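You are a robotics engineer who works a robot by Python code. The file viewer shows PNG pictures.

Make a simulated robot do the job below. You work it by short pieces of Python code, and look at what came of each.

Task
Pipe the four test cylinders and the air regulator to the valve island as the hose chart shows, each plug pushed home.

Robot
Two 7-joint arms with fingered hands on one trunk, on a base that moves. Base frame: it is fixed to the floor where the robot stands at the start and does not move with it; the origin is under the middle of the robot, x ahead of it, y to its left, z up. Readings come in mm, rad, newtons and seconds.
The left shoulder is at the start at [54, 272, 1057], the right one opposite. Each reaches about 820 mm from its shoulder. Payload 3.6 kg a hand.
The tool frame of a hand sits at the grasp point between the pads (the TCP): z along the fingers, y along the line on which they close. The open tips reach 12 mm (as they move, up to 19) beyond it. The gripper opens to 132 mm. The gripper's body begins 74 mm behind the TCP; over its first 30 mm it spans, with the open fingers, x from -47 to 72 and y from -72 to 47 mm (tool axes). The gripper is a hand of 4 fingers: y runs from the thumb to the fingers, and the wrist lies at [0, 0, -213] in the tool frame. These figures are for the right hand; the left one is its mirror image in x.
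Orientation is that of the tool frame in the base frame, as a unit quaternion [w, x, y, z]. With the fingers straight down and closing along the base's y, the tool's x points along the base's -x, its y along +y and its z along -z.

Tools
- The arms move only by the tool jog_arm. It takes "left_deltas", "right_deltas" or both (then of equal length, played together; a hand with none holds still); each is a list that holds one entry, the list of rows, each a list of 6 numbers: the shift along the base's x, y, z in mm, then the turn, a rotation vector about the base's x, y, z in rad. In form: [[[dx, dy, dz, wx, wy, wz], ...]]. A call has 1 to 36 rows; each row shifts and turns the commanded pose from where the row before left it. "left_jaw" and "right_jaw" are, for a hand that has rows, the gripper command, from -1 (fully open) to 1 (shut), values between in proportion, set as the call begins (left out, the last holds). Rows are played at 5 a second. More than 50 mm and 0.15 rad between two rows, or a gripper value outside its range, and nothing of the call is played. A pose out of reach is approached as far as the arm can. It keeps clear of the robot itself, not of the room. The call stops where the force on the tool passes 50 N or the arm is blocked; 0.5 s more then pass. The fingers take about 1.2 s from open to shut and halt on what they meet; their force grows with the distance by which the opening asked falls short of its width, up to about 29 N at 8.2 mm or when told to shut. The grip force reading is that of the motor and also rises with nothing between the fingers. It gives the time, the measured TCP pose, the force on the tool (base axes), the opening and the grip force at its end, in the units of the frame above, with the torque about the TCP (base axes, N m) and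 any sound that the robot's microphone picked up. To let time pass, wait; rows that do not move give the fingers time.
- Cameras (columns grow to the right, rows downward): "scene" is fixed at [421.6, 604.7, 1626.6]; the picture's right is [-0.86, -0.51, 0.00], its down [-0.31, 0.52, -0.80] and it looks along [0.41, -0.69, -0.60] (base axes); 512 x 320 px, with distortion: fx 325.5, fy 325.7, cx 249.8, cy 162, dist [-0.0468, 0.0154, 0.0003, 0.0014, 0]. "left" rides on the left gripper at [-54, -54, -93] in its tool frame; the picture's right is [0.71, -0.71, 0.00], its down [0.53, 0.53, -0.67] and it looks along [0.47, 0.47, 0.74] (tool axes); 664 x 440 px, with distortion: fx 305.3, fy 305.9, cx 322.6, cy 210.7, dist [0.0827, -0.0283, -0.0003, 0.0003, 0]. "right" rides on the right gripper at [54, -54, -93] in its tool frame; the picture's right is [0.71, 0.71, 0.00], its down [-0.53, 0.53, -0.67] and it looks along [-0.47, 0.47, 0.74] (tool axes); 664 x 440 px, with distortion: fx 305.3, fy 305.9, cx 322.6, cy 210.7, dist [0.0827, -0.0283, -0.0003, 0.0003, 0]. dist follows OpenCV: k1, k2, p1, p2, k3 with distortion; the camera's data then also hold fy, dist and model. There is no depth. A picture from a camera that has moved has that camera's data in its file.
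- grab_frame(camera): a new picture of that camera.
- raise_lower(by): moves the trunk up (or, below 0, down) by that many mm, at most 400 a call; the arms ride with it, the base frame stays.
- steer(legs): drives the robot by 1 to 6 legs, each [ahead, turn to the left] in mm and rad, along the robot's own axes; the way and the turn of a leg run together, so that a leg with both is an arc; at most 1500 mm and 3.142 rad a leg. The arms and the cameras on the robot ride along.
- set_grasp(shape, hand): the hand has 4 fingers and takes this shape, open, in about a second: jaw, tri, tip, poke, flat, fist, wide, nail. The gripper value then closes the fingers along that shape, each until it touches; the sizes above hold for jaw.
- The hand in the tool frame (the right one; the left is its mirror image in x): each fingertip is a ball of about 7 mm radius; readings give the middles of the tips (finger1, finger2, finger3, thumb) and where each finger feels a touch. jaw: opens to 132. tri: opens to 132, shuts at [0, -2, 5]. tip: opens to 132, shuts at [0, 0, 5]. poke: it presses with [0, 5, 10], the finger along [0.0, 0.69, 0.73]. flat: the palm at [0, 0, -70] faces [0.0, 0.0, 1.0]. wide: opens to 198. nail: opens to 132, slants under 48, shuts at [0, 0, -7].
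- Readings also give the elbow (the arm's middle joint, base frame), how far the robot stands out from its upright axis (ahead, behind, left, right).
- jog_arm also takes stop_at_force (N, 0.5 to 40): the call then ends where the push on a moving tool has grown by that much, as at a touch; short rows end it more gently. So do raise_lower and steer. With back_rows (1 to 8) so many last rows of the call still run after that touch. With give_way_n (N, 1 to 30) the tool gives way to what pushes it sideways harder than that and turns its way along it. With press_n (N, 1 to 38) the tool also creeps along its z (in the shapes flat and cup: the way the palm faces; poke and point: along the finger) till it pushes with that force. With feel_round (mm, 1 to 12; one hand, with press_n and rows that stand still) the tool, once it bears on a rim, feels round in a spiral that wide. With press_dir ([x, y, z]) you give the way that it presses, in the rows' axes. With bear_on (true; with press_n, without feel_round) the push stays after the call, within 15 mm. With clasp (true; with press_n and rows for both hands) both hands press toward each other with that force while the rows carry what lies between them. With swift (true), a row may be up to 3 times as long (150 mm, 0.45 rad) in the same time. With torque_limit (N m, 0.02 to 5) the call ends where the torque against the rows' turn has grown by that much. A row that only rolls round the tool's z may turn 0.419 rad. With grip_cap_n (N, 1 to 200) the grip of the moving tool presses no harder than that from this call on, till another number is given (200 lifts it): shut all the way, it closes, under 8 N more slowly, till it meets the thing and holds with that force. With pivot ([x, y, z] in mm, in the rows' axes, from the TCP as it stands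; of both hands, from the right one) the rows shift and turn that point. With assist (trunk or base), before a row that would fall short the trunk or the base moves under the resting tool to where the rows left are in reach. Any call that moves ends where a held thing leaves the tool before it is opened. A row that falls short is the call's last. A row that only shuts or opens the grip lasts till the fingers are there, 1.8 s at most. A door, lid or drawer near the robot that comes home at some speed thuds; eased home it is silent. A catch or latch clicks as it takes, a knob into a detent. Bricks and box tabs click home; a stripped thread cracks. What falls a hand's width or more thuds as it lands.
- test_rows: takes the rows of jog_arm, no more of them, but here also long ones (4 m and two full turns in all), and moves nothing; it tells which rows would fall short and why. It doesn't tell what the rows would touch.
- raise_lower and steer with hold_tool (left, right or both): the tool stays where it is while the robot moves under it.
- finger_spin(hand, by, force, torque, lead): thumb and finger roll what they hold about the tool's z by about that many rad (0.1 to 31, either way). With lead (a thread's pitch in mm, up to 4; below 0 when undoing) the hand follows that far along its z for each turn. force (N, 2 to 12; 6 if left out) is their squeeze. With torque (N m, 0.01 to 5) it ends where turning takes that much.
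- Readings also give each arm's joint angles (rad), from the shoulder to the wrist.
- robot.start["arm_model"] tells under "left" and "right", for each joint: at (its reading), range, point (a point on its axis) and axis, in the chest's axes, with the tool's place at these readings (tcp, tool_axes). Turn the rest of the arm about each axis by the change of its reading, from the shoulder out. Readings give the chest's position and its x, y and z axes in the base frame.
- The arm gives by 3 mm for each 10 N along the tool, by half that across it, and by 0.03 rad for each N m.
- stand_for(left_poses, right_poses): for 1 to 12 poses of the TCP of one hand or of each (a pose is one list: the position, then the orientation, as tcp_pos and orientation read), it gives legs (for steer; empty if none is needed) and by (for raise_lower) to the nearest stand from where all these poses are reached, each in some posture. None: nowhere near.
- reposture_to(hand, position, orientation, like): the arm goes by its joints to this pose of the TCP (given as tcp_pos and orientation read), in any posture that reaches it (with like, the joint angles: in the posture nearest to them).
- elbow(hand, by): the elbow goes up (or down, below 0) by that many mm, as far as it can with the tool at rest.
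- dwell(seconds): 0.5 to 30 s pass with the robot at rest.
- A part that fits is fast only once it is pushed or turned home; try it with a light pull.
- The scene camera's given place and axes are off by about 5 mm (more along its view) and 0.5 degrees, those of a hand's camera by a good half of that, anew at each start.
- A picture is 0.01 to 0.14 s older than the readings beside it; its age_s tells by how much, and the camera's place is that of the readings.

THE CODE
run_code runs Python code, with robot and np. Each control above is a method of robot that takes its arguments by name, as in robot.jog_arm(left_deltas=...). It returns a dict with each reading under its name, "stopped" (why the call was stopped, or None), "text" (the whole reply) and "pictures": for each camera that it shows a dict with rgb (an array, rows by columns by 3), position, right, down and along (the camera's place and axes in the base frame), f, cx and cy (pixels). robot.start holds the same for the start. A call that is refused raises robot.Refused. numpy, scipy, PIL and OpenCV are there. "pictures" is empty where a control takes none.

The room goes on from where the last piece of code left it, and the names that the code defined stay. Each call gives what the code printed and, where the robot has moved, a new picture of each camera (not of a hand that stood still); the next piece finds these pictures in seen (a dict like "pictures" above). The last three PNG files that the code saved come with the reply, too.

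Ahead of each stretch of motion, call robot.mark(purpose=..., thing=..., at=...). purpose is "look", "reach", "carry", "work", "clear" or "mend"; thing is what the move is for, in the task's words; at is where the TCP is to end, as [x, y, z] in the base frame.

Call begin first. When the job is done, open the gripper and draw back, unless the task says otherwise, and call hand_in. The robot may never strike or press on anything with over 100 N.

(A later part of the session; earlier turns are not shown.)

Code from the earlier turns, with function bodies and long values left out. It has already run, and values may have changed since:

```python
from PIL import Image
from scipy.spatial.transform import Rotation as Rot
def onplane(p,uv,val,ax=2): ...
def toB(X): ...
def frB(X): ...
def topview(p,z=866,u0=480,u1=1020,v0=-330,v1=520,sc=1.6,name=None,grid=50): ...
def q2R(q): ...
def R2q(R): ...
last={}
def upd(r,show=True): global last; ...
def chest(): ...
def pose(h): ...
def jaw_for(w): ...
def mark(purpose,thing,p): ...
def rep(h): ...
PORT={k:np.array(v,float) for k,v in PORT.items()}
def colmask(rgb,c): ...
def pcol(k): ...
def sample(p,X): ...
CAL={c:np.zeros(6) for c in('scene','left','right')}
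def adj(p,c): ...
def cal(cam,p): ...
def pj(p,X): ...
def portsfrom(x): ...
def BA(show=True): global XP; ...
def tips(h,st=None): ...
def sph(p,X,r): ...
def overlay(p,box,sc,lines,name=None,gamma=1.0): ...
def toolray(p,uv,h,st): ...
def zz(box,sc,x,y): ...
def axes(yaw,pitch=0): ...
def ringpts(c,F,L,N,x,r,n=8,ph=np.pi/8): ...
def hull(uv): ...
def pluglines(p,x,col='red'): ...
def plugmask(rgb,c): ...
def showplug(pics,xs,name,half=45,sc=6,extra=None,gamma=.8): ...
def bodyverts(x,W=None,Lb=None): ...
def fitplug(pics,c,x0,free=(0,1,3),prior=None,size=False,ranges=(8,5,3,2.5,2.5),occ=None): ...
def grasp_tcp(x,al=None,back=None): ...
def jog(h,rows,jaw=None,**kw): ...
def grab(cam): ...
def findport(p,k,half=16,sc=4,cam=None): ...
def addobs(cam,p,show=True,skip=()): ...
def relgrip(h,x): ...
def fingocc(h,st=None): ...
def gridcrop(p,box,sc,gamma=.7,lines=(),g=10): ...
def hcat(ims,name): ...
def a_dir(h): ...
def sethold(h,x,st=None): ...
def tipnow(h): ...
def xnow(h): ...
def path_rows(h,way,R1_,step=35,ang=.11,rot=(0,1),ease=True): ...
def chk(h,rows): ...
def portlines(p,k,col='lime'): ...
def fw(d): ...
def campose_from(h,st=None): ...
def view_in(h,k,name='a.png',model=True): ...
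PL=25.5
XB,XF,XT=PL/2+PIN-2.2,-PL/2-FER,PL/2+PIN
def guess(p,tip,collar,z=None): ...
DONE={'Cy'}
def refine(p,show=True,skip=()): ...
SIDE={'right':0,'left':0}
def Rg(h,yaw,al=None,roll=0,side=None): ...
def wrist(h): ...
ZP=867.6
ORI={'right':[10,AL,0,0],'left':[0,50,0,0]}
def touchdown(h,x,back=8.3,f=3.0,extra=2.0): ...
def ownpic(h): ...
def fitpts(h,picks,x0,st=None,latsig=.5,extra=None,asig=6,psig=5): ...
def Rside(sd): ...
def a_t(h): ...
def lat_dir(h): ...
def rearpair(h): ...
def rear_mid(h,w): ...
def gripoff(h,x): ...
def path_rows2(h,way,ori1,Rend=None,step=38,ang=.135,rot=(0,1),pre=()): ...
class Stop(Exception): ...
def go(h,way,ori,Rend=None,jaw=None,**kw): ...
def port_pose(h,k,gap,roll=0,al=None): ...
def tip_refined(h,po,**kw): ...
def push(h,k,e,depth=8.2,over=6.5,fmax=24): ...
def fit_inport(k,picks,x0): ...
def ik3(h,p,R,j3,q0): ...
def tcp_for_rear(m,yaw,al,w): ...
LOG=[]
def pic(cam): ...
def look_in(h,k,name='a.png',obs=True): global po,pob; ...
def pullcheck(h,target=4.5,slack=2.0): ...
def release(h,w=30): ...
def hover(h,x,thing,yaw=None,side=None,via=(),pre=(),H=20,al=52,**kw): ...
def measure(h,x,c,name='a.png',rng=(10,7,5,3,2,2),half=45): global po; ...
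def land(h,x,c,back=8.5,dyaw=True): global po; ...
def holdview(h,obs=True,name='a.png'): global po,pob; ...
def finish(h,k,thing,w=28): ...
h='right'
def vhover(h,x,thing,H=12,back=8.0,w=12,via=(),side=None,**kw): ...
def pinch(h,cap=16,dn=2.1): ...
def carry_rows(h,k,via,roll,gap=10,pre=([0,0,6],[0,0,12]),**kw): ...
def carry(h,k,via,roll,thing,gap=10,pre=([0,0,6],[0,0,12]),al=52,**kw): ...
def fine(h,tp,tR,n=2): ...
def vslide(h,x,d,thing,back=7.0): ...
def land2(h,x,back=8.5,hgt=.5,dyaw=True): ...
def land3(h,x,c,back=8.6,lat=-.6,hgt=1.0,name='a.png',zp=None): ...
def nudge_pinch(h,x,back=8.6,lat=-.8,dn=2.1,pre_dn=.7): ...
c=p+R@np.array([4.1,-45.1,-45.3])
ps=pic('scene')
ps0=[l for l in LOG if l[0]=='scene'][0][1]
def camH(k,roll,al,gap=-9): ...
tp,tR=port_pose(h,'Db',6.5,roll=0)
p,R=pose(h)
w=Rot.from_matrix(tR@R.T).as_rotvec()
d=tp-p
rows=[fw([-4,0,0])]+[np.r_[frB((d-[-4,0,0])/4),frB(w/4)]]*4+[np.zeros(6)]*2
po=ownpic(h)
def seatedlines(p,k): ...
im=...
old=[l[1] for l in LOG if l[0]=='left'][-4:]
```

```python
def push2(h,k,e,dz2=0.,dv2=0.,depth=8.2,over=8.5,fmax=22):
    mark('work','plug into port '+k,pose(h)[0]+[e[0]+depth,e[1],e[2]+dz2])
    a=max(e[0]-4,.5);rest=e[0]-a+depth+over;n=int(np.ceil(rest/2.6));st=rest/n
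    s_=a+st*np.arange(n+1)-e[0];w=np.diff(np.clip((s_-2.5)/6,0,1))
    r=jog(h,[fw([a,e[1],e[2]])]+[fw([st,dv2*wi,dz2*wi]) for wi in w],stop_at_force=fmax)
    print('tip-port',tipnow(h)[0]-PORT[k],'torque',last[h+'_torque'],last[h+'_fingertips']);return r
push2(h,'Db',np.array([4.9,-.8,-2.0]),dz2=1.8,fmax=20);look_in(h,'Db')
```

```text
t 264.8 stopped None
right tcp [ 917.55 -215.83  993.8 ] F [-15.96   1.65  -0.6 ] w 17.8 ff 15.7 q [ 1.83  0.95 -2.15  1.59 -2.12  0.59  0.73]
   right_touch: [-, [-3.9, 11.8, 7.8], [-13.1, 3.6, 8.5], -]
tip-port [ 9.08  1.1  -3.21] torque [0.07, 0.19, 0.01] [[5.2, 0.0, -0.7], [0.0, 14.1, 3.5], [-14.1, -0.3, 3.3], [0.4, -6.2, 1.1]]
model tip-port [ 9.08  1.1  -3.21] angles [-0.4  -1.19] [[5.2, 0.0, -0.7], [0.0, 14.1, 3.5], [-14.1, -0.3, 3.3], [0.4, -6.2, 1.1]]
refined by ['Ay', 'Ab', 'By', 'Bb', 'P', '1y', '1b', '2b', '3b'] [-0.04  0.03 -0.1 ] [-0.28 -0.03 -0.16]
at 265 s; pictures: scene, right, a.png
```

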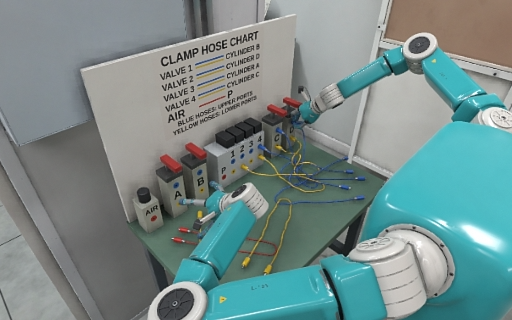

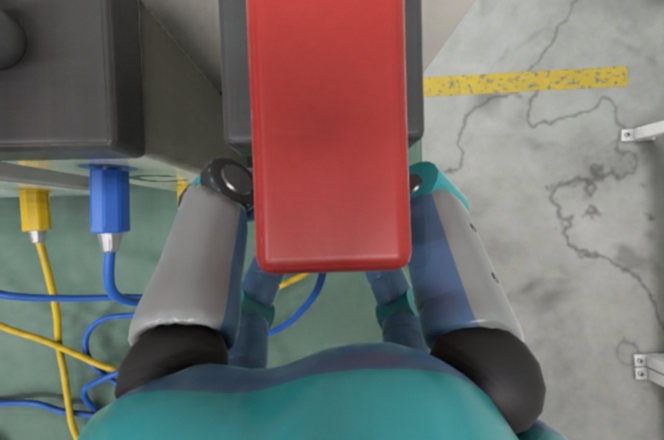

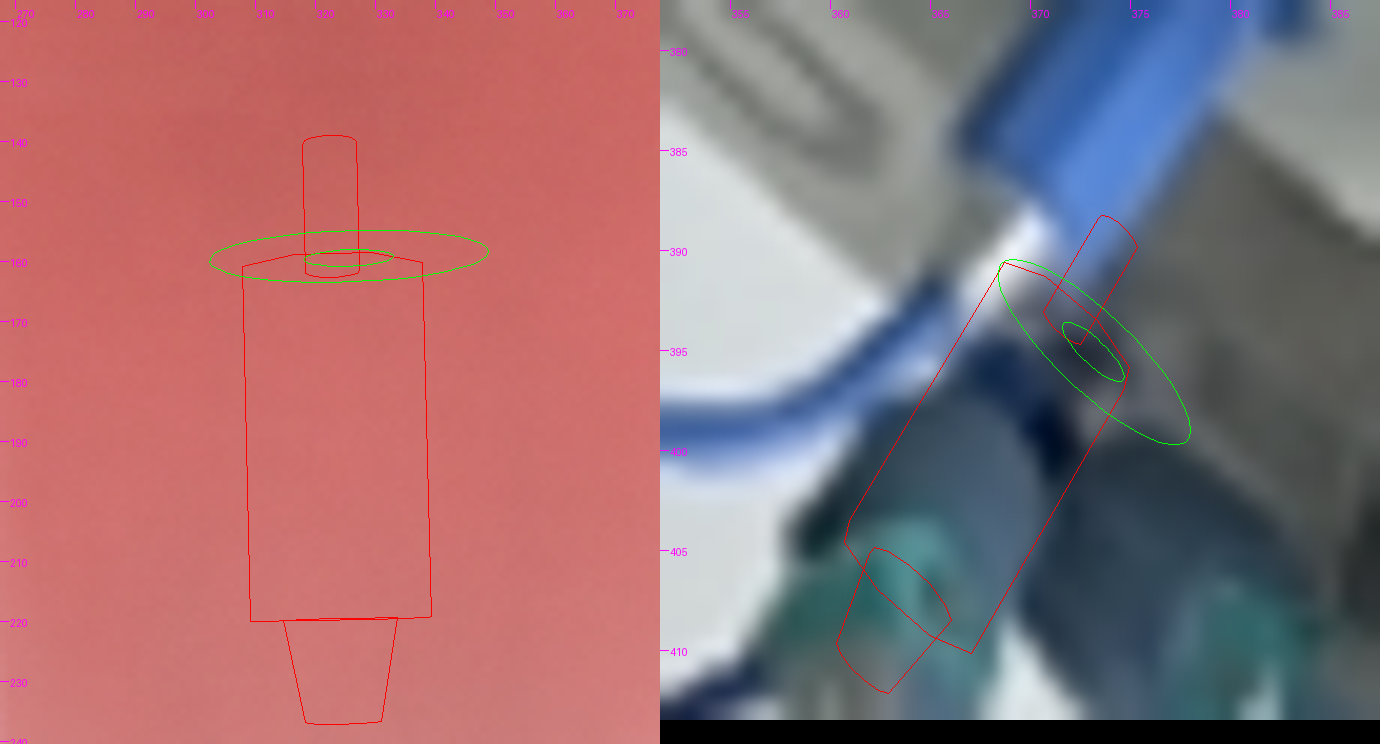

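```python
def touchmid(h):
    T=[t for t in last[h+'_touch'] if t is not None and not isinstance(t,str) and len(t)==3] if h+'_touch' in last else []
    return np.mean(T,0) if T else None
print(last.get(h+'_touch'))
p,R=pose(h);Pt=p+R@np.array([-8.5,7.7,8.15]);print('pinch-port',Pt-PORT['Db'])
th=np.radians(-11);Rt=Rot.from_rotvec([0,th,0]).as_matrix()
d=(Rt-np.eye(3))@(p-Pt)+[-2.2,-.7,5.0]
mark('mend','blue hose plug at cylinder D upper port',p+d)
rows=[fw([-2.2,0,0])]+[np.r_[frB((d-[-2.2,0,0])/4),frB([0,th/4,0])]]*4+[np.zeros(6)]*2
jog(h,rows);ORI[h][1]=60
p,R=pose(h);print('pinch-port',p+R@np.array([-8.5,7.7,8.15])-PORT['Db'])
look_in(h,'Db')
```

```text
[None, [-3.9, 11.8, 7.8], [-13.1, 3.6, 8.5], None]
pinch-port [-19.44   1.1   -5.77]
t 266.5 stopped None
right tcp [ 915.79 -217.02  998.9 ] F [-7.25  1.59 -1.9 ] w 17.8 ff 16.0 q [ 1.72  1.02 -2.04  1.72 -2.61  0.71  1.07]
   right_touch: [-, [-3.1, 12.8, 8.8], [-13.4, 3.5, 9.5], -]
pinch-port [-18.47  -0.08  -0.97]
model tip-port [9.01 0.05 7.07] angles [-0.13  9.98] [[5.2, 0.0, -0.7], [0.0, 14.1, 3.5], [-14.1, -0.3, 3.3], [0.4, -6.2, 1.1]]
refined by ['Ay', 'Ab', 'By', 'Bb', 'P', '1y', '1b', '2b', '3b'] [-0.03  0.1  -0.01] [0.15 0.23 0.08]
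at 267 s; pictures: scene, right, a.png
```

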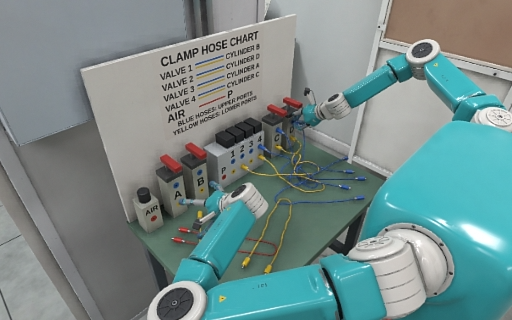

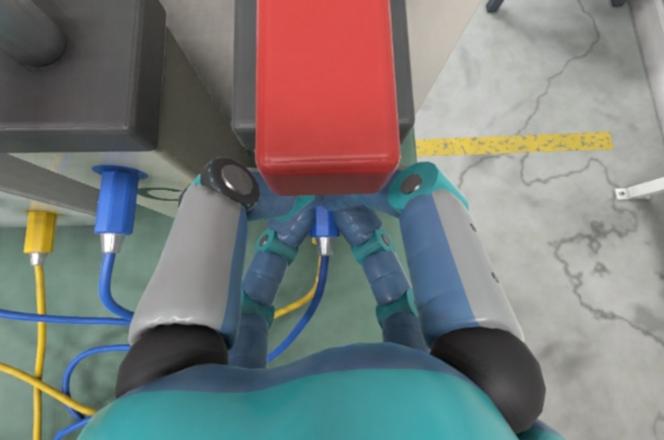

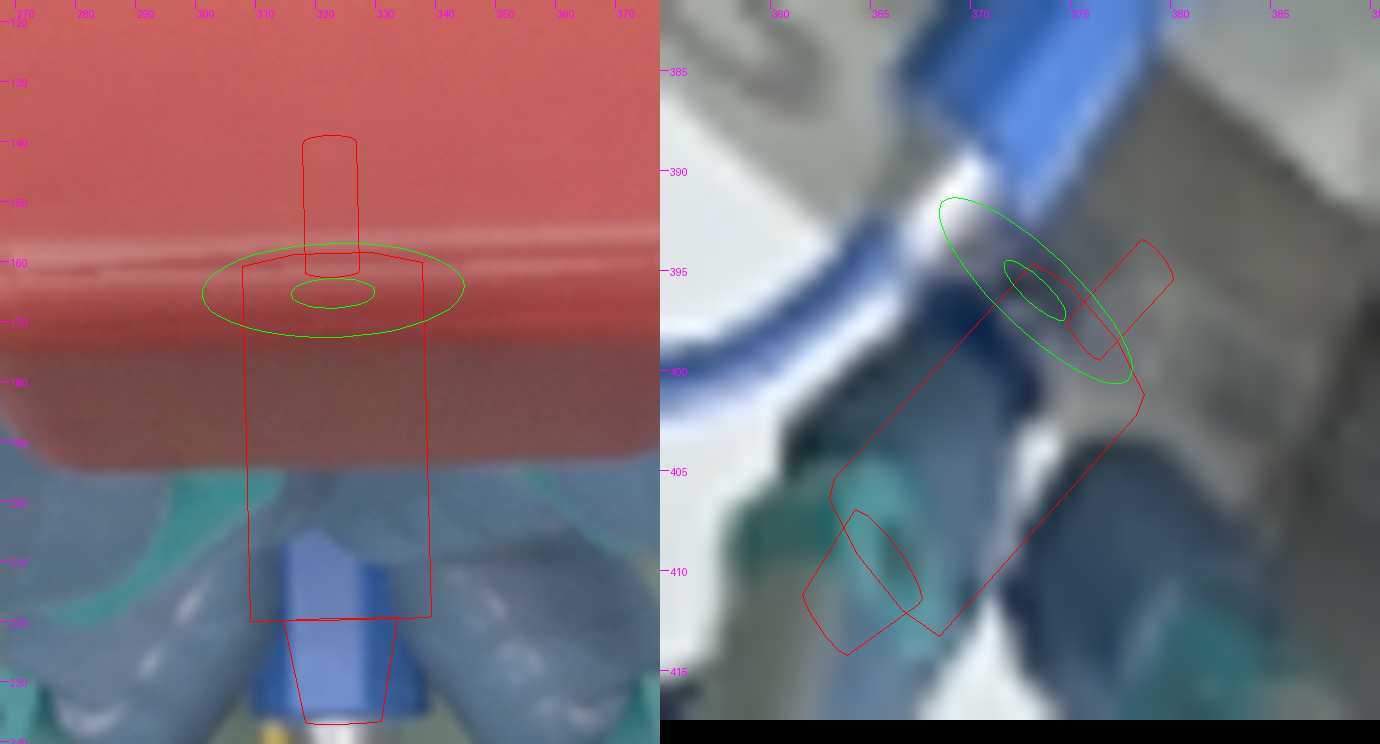

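```python
gridcrop(po,(70,150,360,280),5,gamma=.7).save('a.png')
for nm,px in [('Cb rear',(113.5,233.5)),('Cb collar end',(109.5,252.5)),('Db rear',(324.3,235.5)),('Db collar end',(323.3,255))]:
    print(nm,toB(onplane(po,px,985.8))-PORT[nm[:2]])
```

```text
Cb rear [-28.67  -0.02  -0.01]
Cb collar end [-36.66   0.62  -0.01]
Db rear [-32.29   0.29  -0.01]
Db collar end [-40.7    0.95  -0.01]
at 267 s; pictures: a.png
```

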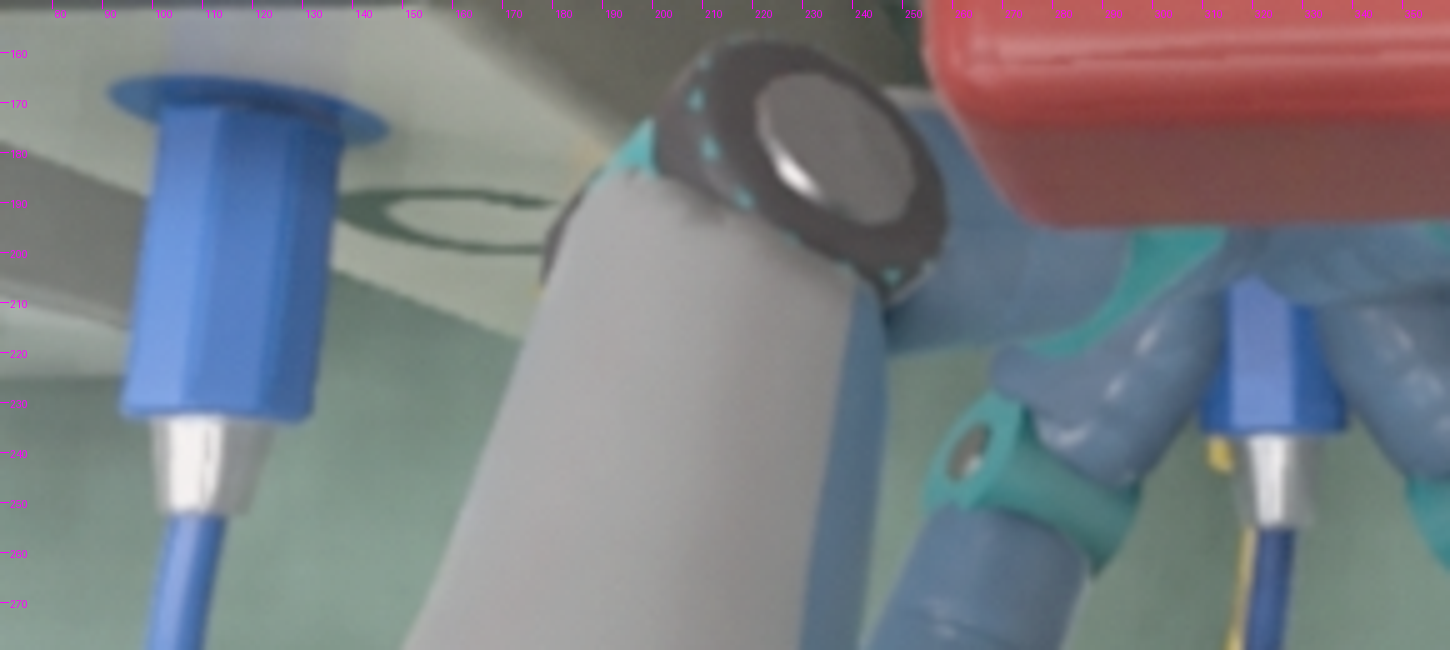

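```python
mark('work','blue hose plug into cylinder D upper port',pose(h)[0]+[4,0,0])
r=jog(h,[np.zeros(6)]+[fw([2.2,0,.15])]*4,jaw=1,grip_cap_n=24,stop_at_force=14);print(last[h+'_fingertips'])
po=ownpic(h);gridcrop(po,(70,150,360,290),5,gamma=.7).save('a.png')
```

```text
t 268.0 stopped None
right tcp [ 921.07 -217.79  998.9 ] F [-13.42   2.22  -3.6 ] w 17.6 ff 23.3 q [ 1.72  1.   -2.04  1.69 -2.59  0.69  1.05]
   right_touch: [-, [-3.6, 12.8, 8.8], [-14.2, 3.8, 9.5], -]
   heard: snap
[[3.8, 0.6, -1.3], [0.0, 14.1, 3.5], [-14.1, -0.3, 3.3], [0.4, -6.2, 1.1]]
at 268 s; pictures: scene, right, a.png
```

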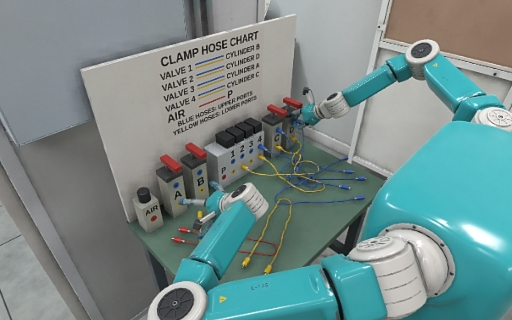

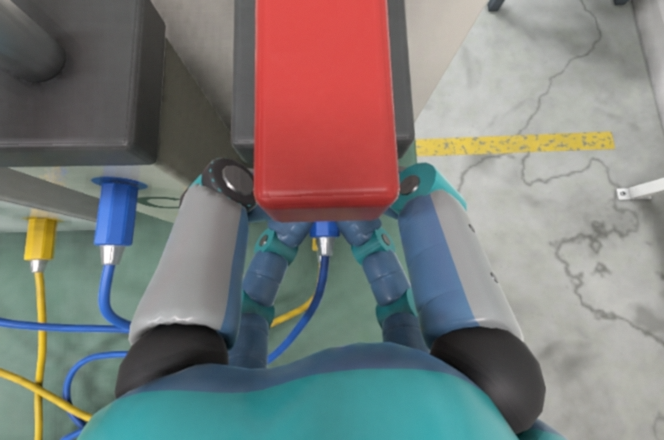

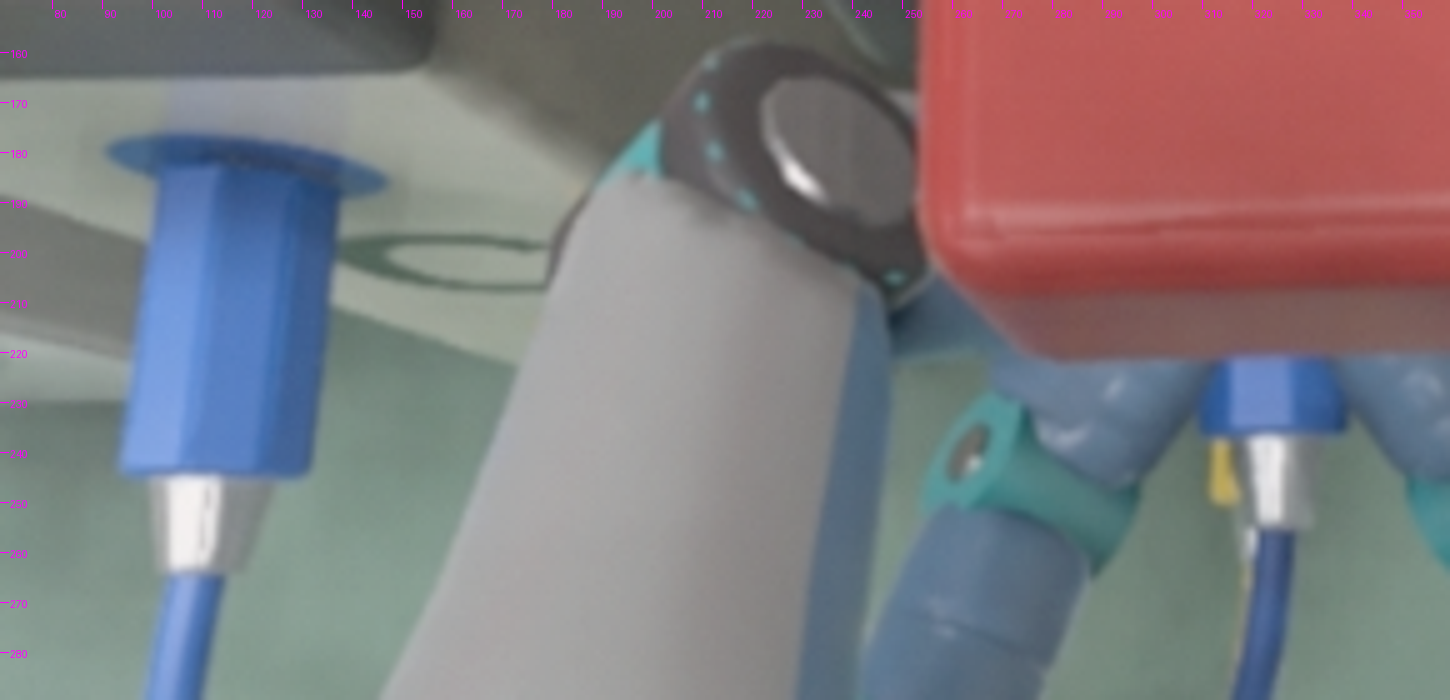

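```python
def finish2(h,k):
    fp,mv=pullcheck(h)
    if fp<2.2 and mv>-2.5: fp,m2=pullcheck(h);mv+=m2
    assert fp>2 and mv>-4,(fp,mv)
    DONE.add(k)
finish2(h,'Db')
for s in(90,-90):
    R_=Rg('left',0,52,0,s);print(s,'cam offset',R_@np.array([-54,-54,-93]),'thumb',R_@np.array([0,-20,5]))
ps=pic('scene');topview(ps,z=866,u0=530,u1=950,v0=-350,v1=490,sc=1.8,name='a.png')
pl=pic('left');Image.fromarray(pl['rgb']).resize((1328,880),Image.BICUBIC).save('b.png')
```

```text
t 271.1 stopped None
right tcp [ 919.48 -216.86 1000.6 ] F [ 3.43  1.12 -2.9 ] w 17.0 ff 24.0 q [ 1.71  1.02 -2.03  1.71 -2.62  0.72  1.06]
   right_touch: [-, [-3.3, 11.6, 8.9], [-13.6, 3.9, 10.0], -]
PULL 3.4275273269258464 moved [-1.59  0.92  1.7 ]
90 cam offset [-26.27   0.   117.43] thumb [ 12.65 -14.14   8.07]
-90 cam offset [-120.3     0.     -2.92] thumb [ -4.77  14.14 -14.22]
at 272 s; pictures: scene, a.png, b.png
```

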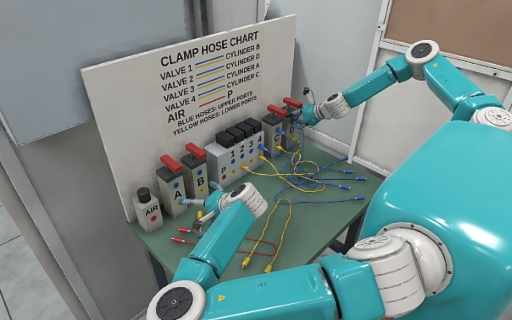

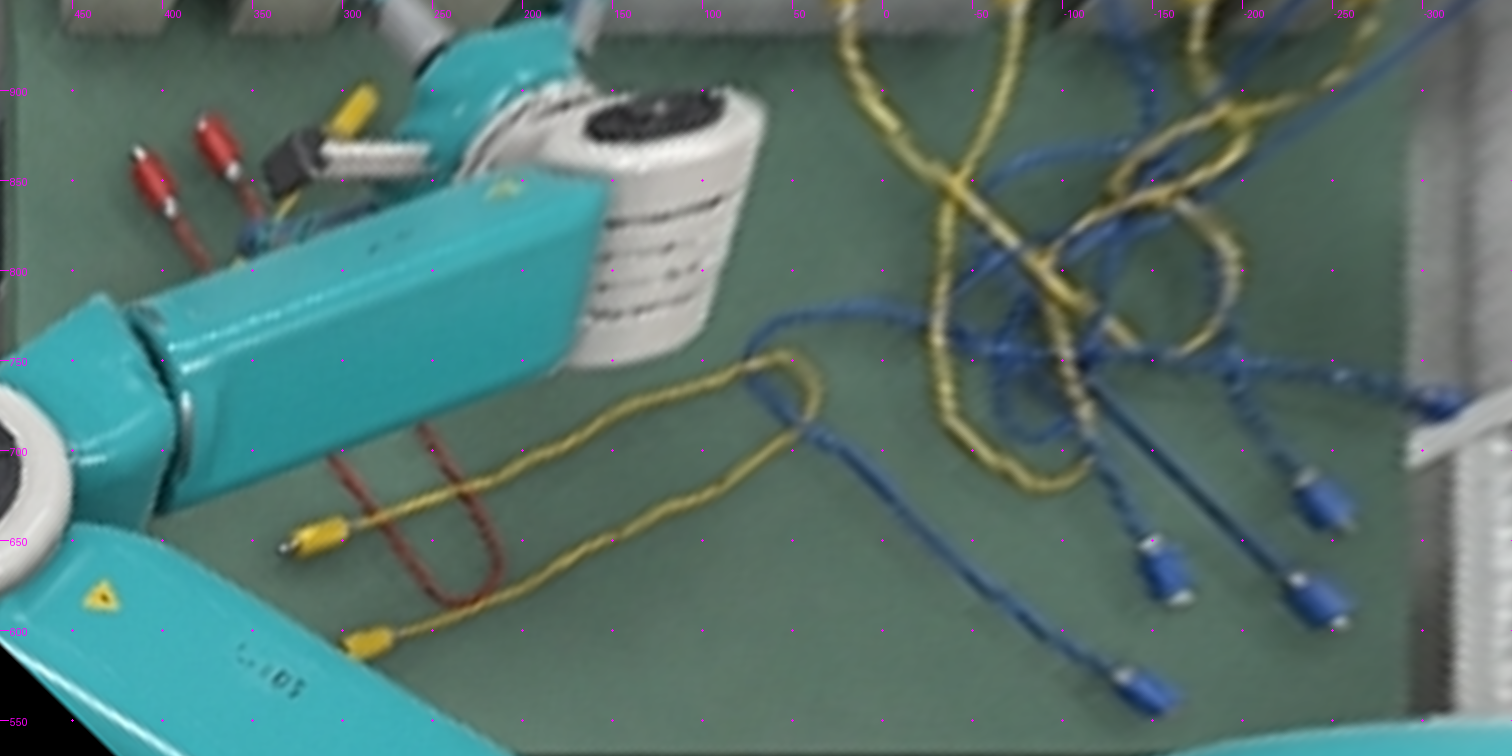

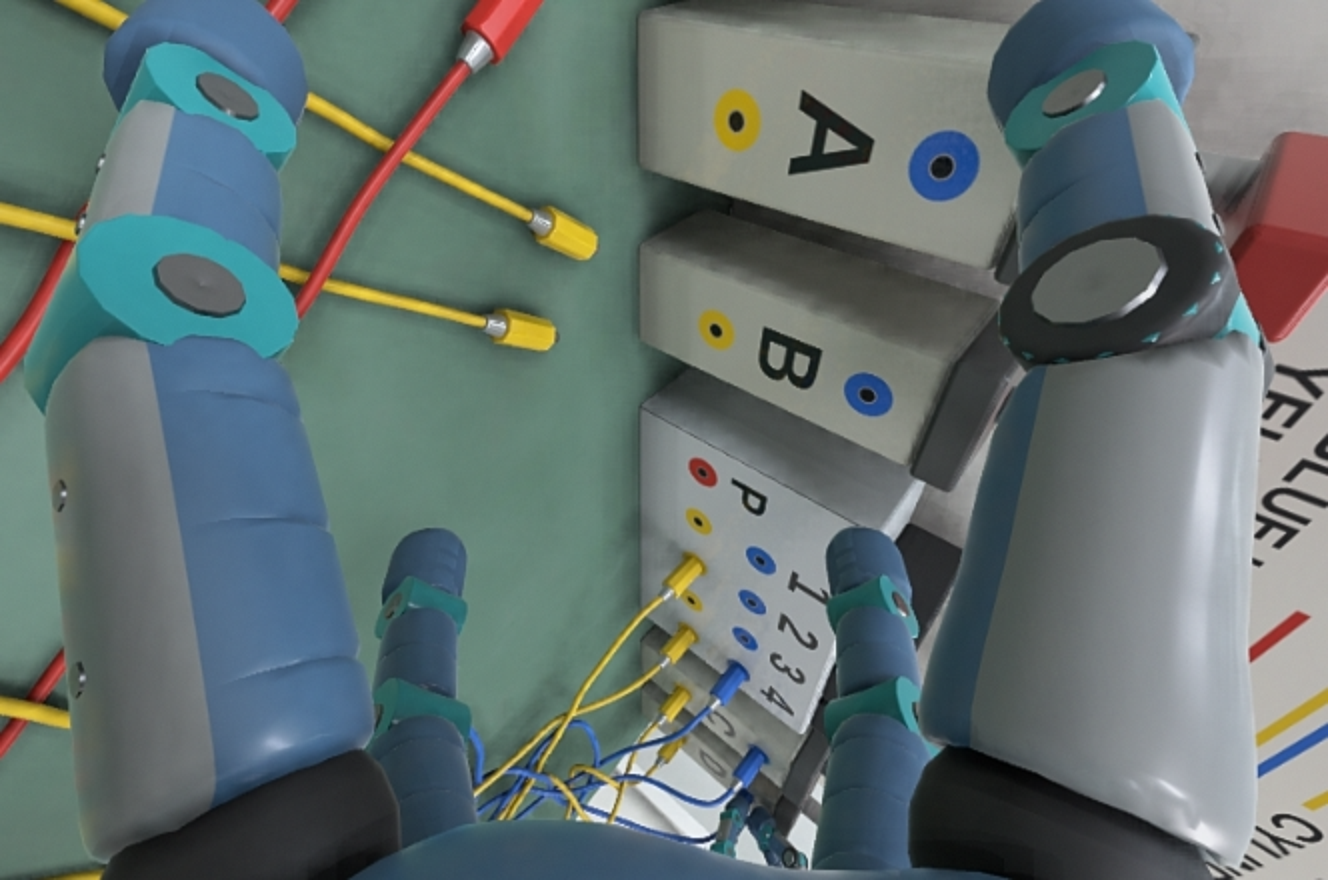

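```python
def go2(specs):
    "specs: {h:(rows,jaw,ori)}"
    n=max(len(s[0]) for s in specs.values());a={}
    for hh,(rows,jaw,ori) in specs.items():
        a[hh+'_deltas']=[[list(map(float,r)) for r in list(rows)+[np.zeros(6)]*(n-len(rows))]]
    t=robot.test_rows(**a)['text']
    if 'every row is in reach' not in t:print(t);raise Stop('reach')
    for hh,(rows,jaw,ori) in specs.items():
        if jaw is not None:a[hh+'_jaw']=jaw
    r=upd(robot.jog_arm(**a))
    for hh in specs:rep(hh)
    for l in r['text'].split('\n'):
        if any(w in l for w in('touch','sound','click','short','thud','heard')):print('  ',l)
    if r['stopped']:raise Stop(r['stopped'])
    for hh,(rows,jaw,ori) in specs.items():ORI[hh]=list(ori);SIDE[hh]=ori[3]
    return r
def outpre(h):
    zt=pose(h)[1][:,2];return [np.zeros(3),-3*zt+[-1,0,0],-9*zt+[-1,0,2],-18*zt+[0,0,4]]
rR=path_rows2('right',[[830,-218,1035]],[0,55,0,-90],pre=outpre('right'))
x=np.array([847,406,ZP,32,0.]);g=grasp_tcp(x,al=52,back=8.3)
rL=path_rows2('left',[[825,390,960],g+[0,0,32]],[32,52,0,90],rot=(0,.9));print(len(rR),len(rL))
mark('reach','red hose plug (for the air regulator)',g)
go2({'right':(rR,jaw_for(26),[0,55,0,-90]),'left':(rL,jaw_for(30),[32,52,0,90])})
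h='left';x=measure(h,x,'r',half=50)
```

```text
6 13
t 275.7 stopped None
right tcp [ 827.08 -218.06 1035.2 ] F [0.39 0.1  0.5 ] w 26.2 ff 0.1 q [ 1.79  1.24 -2.03  2.14 -2.7   0.91  1.1 ]
left tcp [841.68 404.94 912.6 ] F [-0.52 -0.76  0.1 ] w 29.4 ff 0.1 q [ 1.15  0.96 -1.46  1.8   0.42 -1.42 -2.02]
plug (array([846.24, 405.11, 867.6 ,  31.37,   0.  ]), 65, 0.26) offset [-8.4   2.17 31.3 ] hand yaw 32
at 276 s; pictures: scene, right, left, a.png
```

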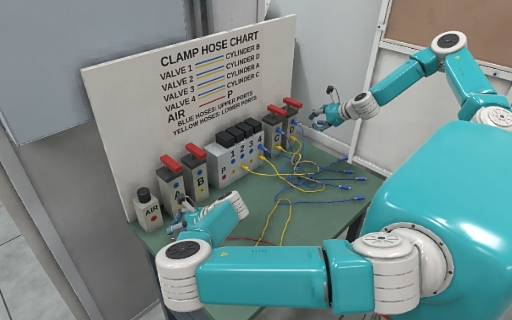

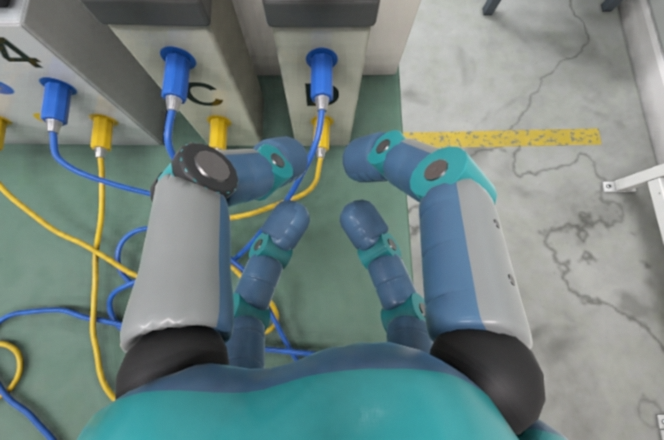

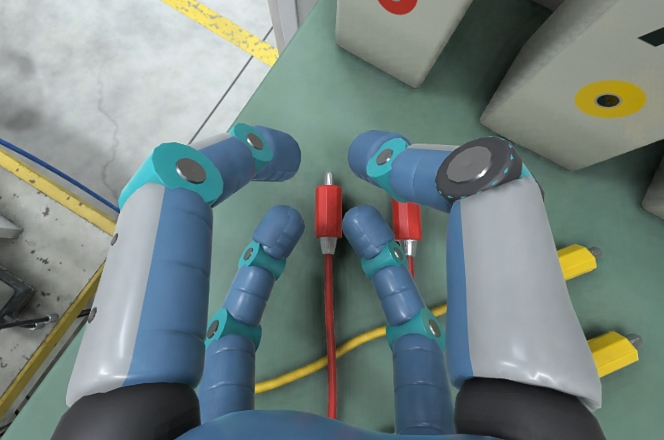

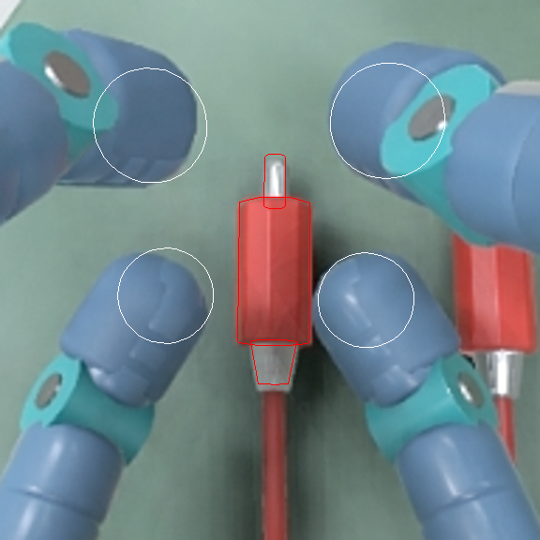

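```python
print(CAL)
x=land3(h,x,'r',back=8.4,lat=-1.3,hgt=1.2);relgrip(h,x)
def rearpx(h,x):
    F=axes(x[3])[0];c=pj(po,frB(x[:3]-8.5*F));print('pinch point px',c)
    gridcrop(po,(285,135,365,255),7,gamma=.8).save('b.png')
rearpx(h,x)
```

```text
{'scene': array([ 0.  ,  0.  , -0.  ,  0.84, -0.08, -6.16]), 'left': array([ 0.  ,  0.  ,  0.  ,  0.15, -1.68,  6.2 ]), 'right': array([ 0.01, -0.  , -0.  ,  0.1 ,  0.69, -3.8 ])}
t 277.3 stopped None
left tcp [843.4  401.98 885.1 ] F [0.61 0.06 0.4 ] w 29.7 ff 0.0 q [ 1.11  0.92 -1.48  1.75  0.37 -1.39 -1.99]
plug (array([847.35, 403.49, 867.6 ,  32.11,   0.  ]), 85, 0.26) offset [-8.58  0.81  3.8 ] hand yaw 32.0
height 2.2700780033387673
tips rel plug (along,left,up)
 [[  9.03  16.83  26.49]
 [-10.14  16.45   2.17]
 [ -9.57 -14.31   3.01]
 [  9.38 -14.28  27.06]]
pinch point px [326.04 219.81]
at 277 s; pictures: scene, left, a.png, b.png
```

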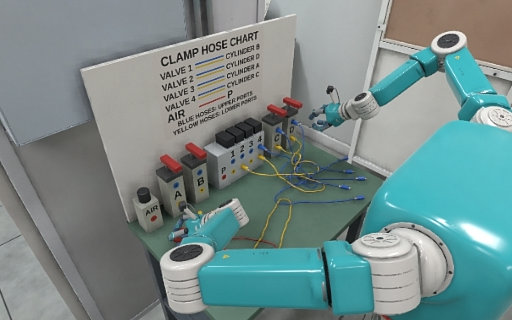

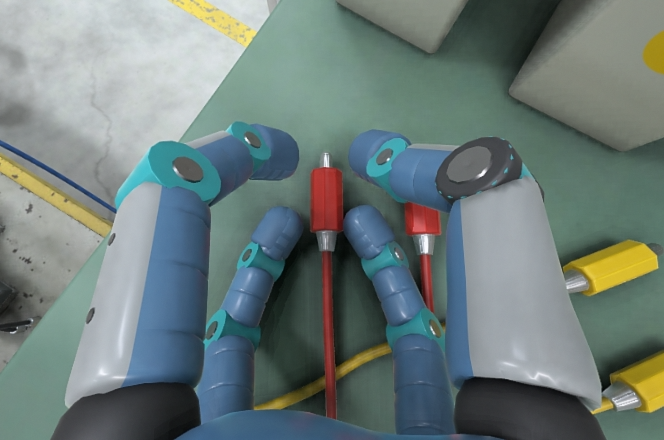

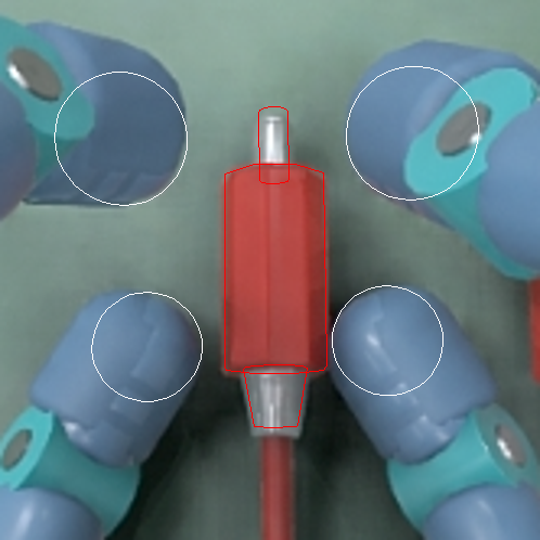

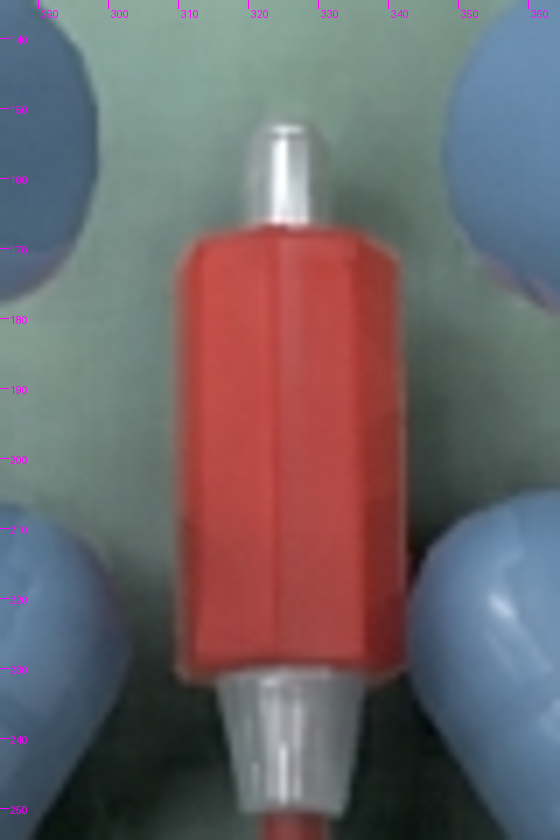

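```python
r=jog(h,[fw([0,0,-1.4]),fw([0,0,-1.0]),np.zeros(6)])
fz=toB(last[h+'_wrist_force'])[2]
pinch(h,dn=float(np.clip(3.0-.35*fz,1.5,3)));holdview(h,obs=False)
```

```text
t 278.2 stopped None
left tcp [843.48 402.83 883.6 ] F [-0.68 -0.18  0.5 ] w 29.7 ff 0.1 q [ 1.1   0.92 -1.49  1.74  0.37 -1.39 -1.99]
   left_touch: [-, [3.9, 26.4, 8.9], -, -]
t 281.4 stopped None
left tcp [842.55 403.62 880.5 ] F [0.26 0.59 0.3 ] w 8.7 ff 16.3 q [ 1.1   0.92 -1.49  1.74  0.36 -1.39 -1.99]
   left_touch: [-, [1.7, 12.6, 3.6], [11.8, 2.9, 4.2], -]
[[-6.4, -0.4, 3.6], [-0.3, 16.2, 3.6], [13.8, 0.4, 4.0], [0.4, -3.7, 3.3]]
at 281 s; pictures: scene, left, a.png
```

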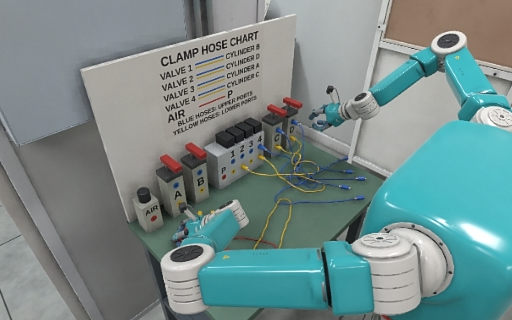

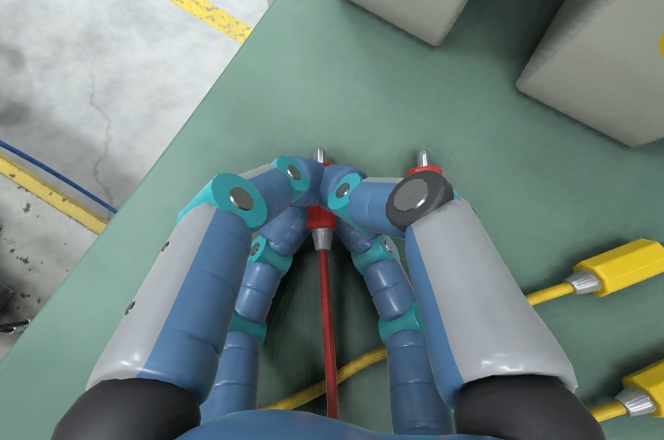

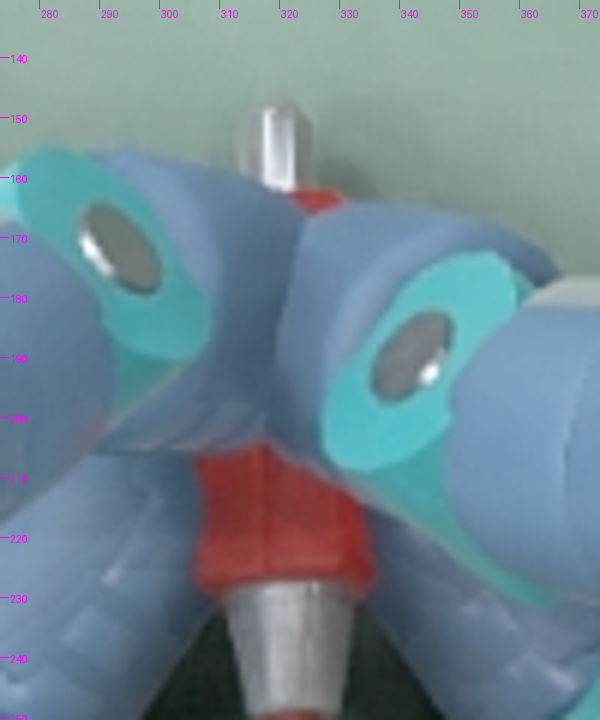

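```python
def touchmid(h):
    T=last[h+'_touch'];i,j=rearpair(h)
    return (np.array(T[i])+np.array(T[j]))/2 if T[i] is not None and T[j] is not None else None
def fithold(h,tip,col,rear=None,x0=None,asig=4,psig=2.5,extra=(),show=True):
    picks=[(po,XT,tip,.6),(po,XF,col,.6)]+([(po,-PL/2,rear,1.5)] if rear else [])+list(extra)
    x0=xnow(h) if x0 is None else np.array(x0,float)
    xh,res=fitpts(h,picks,x0,asig=asig,psig=psig,latsig=1.)
    p,R=pose(h);tm=touchmid(h);F,L,N=axes(xh[3],xh[4])
    print('fit',xh,'res',res[:4],'touch rel',(p+R@tm-xh[:3])@np.stack([F,L,N],1) if tm is not None else None)
    sethold(h,xh);return xh
xh=fithold(h,(319.5,146.5),(322.3,249.5),(321.5,229),x0=[847,404.5,868.8,32,0],asig=2.5,psig=1.2)
carry(h,'AIR',[[848,410,912]],0,'red hose plug to the air regulator',gap=9,pre=([0,0,6],[0,0,10]),rot=(0,.8))
look_in(h,'AIR',obs=False);print(PORT['AIR']-tip_refined(h,po))
```

```text
fit [844.63 406.43 869.65  33.39   1.45] res [ 0.34  0.41  0.14 -0.85] touch rel [-6.54 -0.43  0.55]
held tip [-6.81 -4.07 26.38] axis [-0.47 -0.43  0.77]
9 rows
t 283.7 stopped None
left tcp [899.4  424.44 920.2 ] F [-0.49  0.28  1.1 ] w 8.7 ff 16.6 q [ 1.2   1.15 -1.56  1.64  0.49 -0.63 -2.49]
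   left_touch: [-, [1.9, 13.6, 4.0], [12.2, 3.4, 3.8], -]
err [ 0.42 -1.   -1.25] [ 0.17 -0.16 -0.04]
model tip-port [-8.55 -0.98 -1.17] angles [-0.04  0.16] [[-6.4, -0.4, 3.6], [-0.3, 16.2, 3.6], [13.8, 0.4, 4.0], [0.4, -3.7, 3.3]]
refined by ['AIR', 'Ay'] [-0.04 -0.07  0.  ] [-0.29  0.22  0.42]
[8.79 0.53 1.66]
at 284 s; pictures: scene, left, a.png
```

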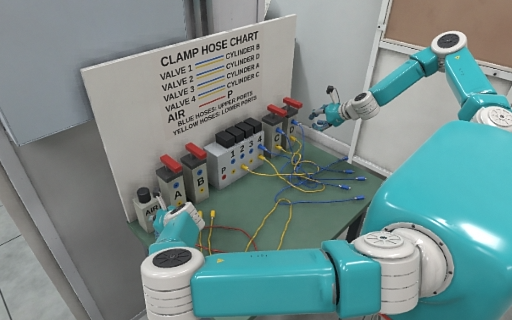

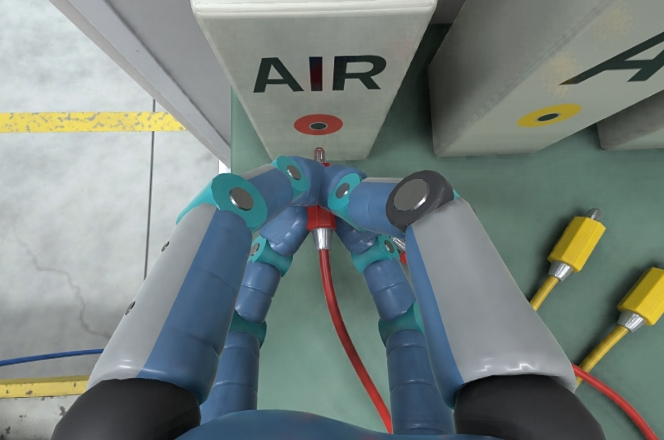

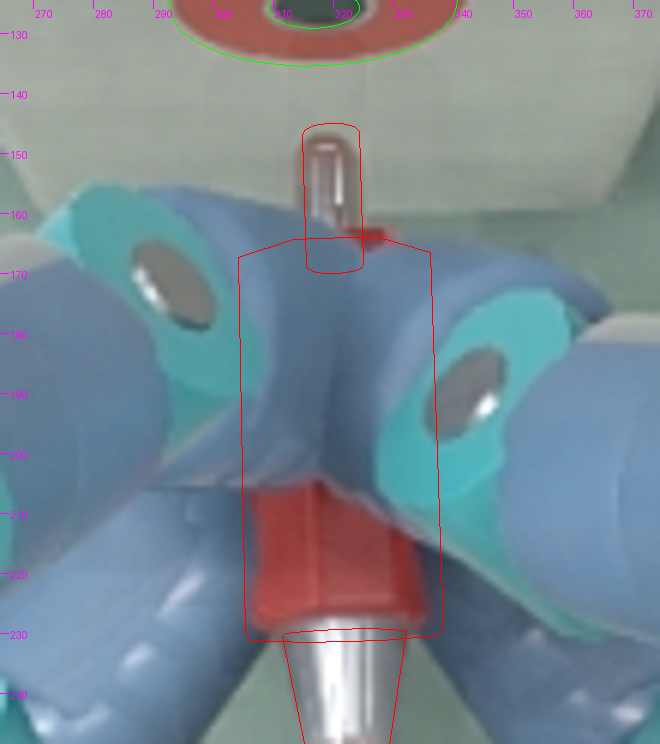

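```python
r=push2(h,'AIR',np.array([8.8,.3,1.6]),fmax=22);look_in(h,'AIR',obs=False)
```

```text
t 286.1 stopped None
left tcp [918.13 424.45 922.2 ] F [-13.86   0.35   1.9 ] w 8.8 ff 16.1 q [ 1.24  1.11 -1.59  1.54  0.56 -0.59 -2.54]
   left_touch: [-, [2.0, 13.7, 4.3], [11.1, 3.1, 4.9], -]
   heard: snap
tip-port [10.11 -0.91  0.69] torque [0.02, 0.08, -0.01] [[-6.4, -0.4, 3.6], [-0.3, 16.2, 3.6], [13.8, 0.4, 4.0], [0.4, -3.7, 3.3]]
model tip-port [10.11 -0.91  0.69] angles [ 0.13 -0.14] [[-6.4, -0.4, 3.6], [-0.3, 16.2, 3.6], [13.8, 0.4, 4.0], [0.4, -3.7, 3.3]]
at 286 s; pictures: scene, left, a.png
```

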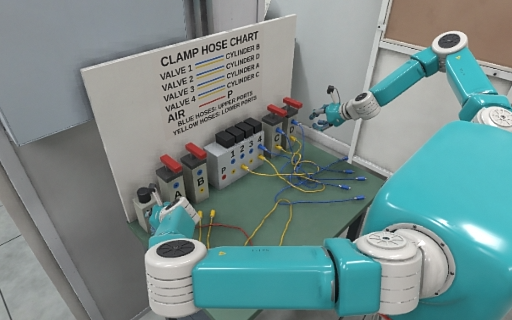

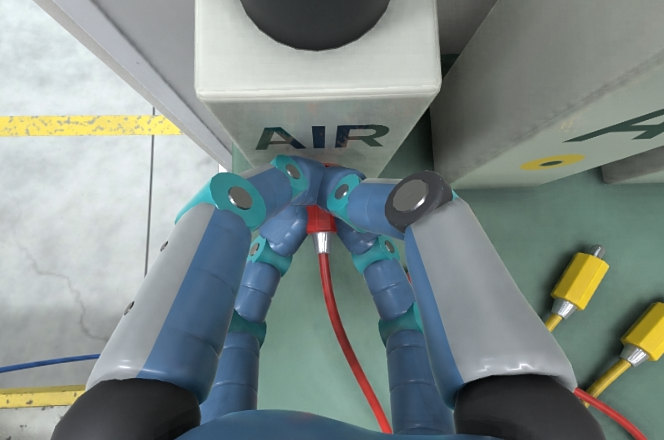

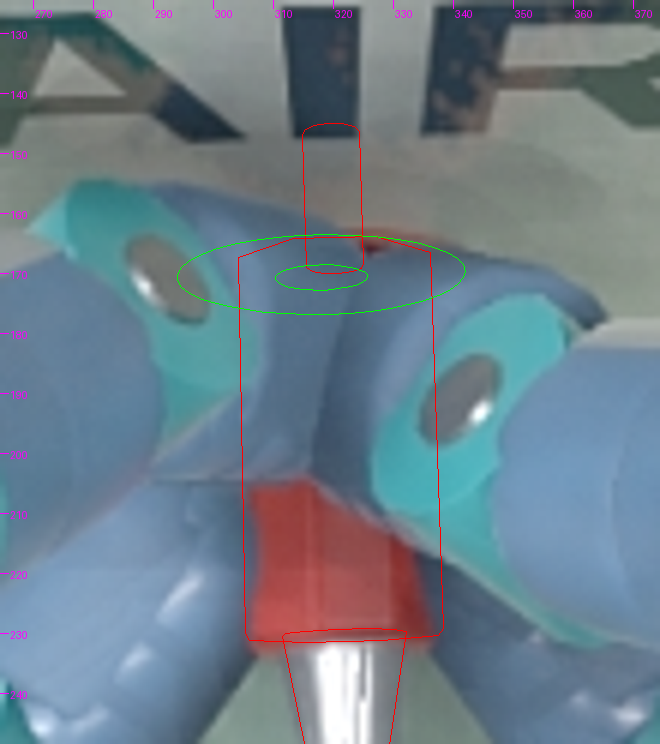

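```python
finish2(h,'AIR')
x=np.array([865,370,ZP,30,0.])
hover(h,x,'other red hose plug (for port P)',pre=outpre(h),via=[[872,400,948]],H=32)
x=measure(h,x,'r',half=50)
```

```text
t 287.9 stopped None
left tcp [916.53 425.79 923.5 ] F [ 3.41  0.39 -1.3 ] w 8.6 ff 16.3 q [ 1.23  1.12 -1.58  1.57  0.53 -0.6  -2.52]
   left_touch: [-, [1.9, 13.4, 3.9], [11.5, 3.0, 4.0], -]
PULL 3.4142450662698676 moved [-1.6   1.33  1.3 ]
10 rows
t 291.1 stopped None
left tcp [858.74 367.26 913.  ] F [-0.3   0.75 -0.1 ] w 30.8 ff 0.1 q [ 1.2   0.87 -1.49  1.72  0.45 -1.42 -2.02]
err [-2.75 -0.72 -1.66] [-0.18 -0.    0.31]
plug (array([873.21, 368.99, 867.6 ,  56.32,   0.  ]), 50, 0.16) offset [-13.43  12.97  31.69] hand yaw 30.0
at 291 s; pictures: scene, left, a.png
```

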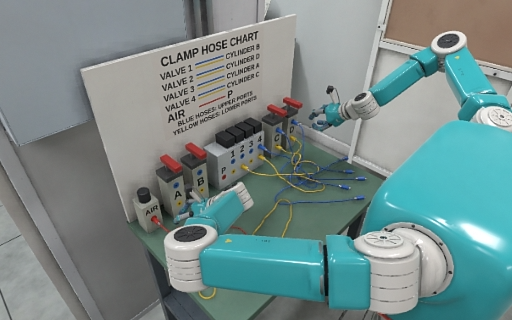

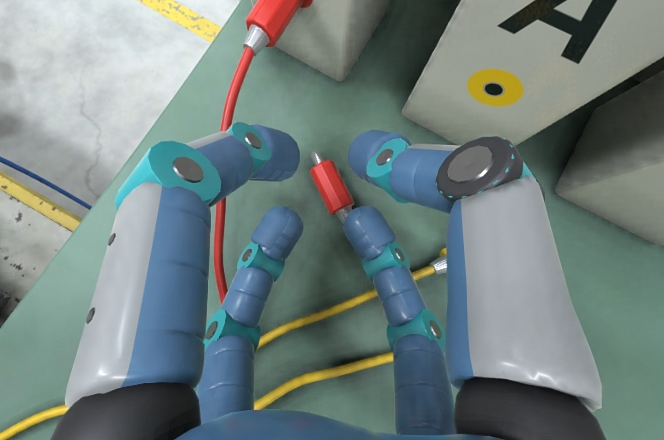

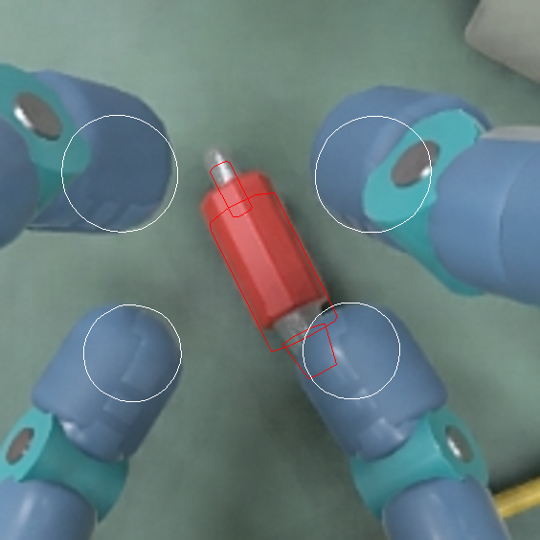

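```python
gridcrop(po,(290,135,380,235),8,gamma=.8).save('b.png')
xg,d=guess(po,(313.5,152),(348,219));print(xg,d)
x=measure(h,xg,'r',half=40,rng=(4,3,2,2))
```

```text
[875.97 372.53 867.6   56.8    0.  ] 40.649540214608045
plug (array([875.69, 372.7 , 867.6 ,  56.22,   0.  ]), 78, 0.17) offset [-17.92  12.94  31.69] hand yaw 30.0
at 291 s; pictures: b.png, a.png
```

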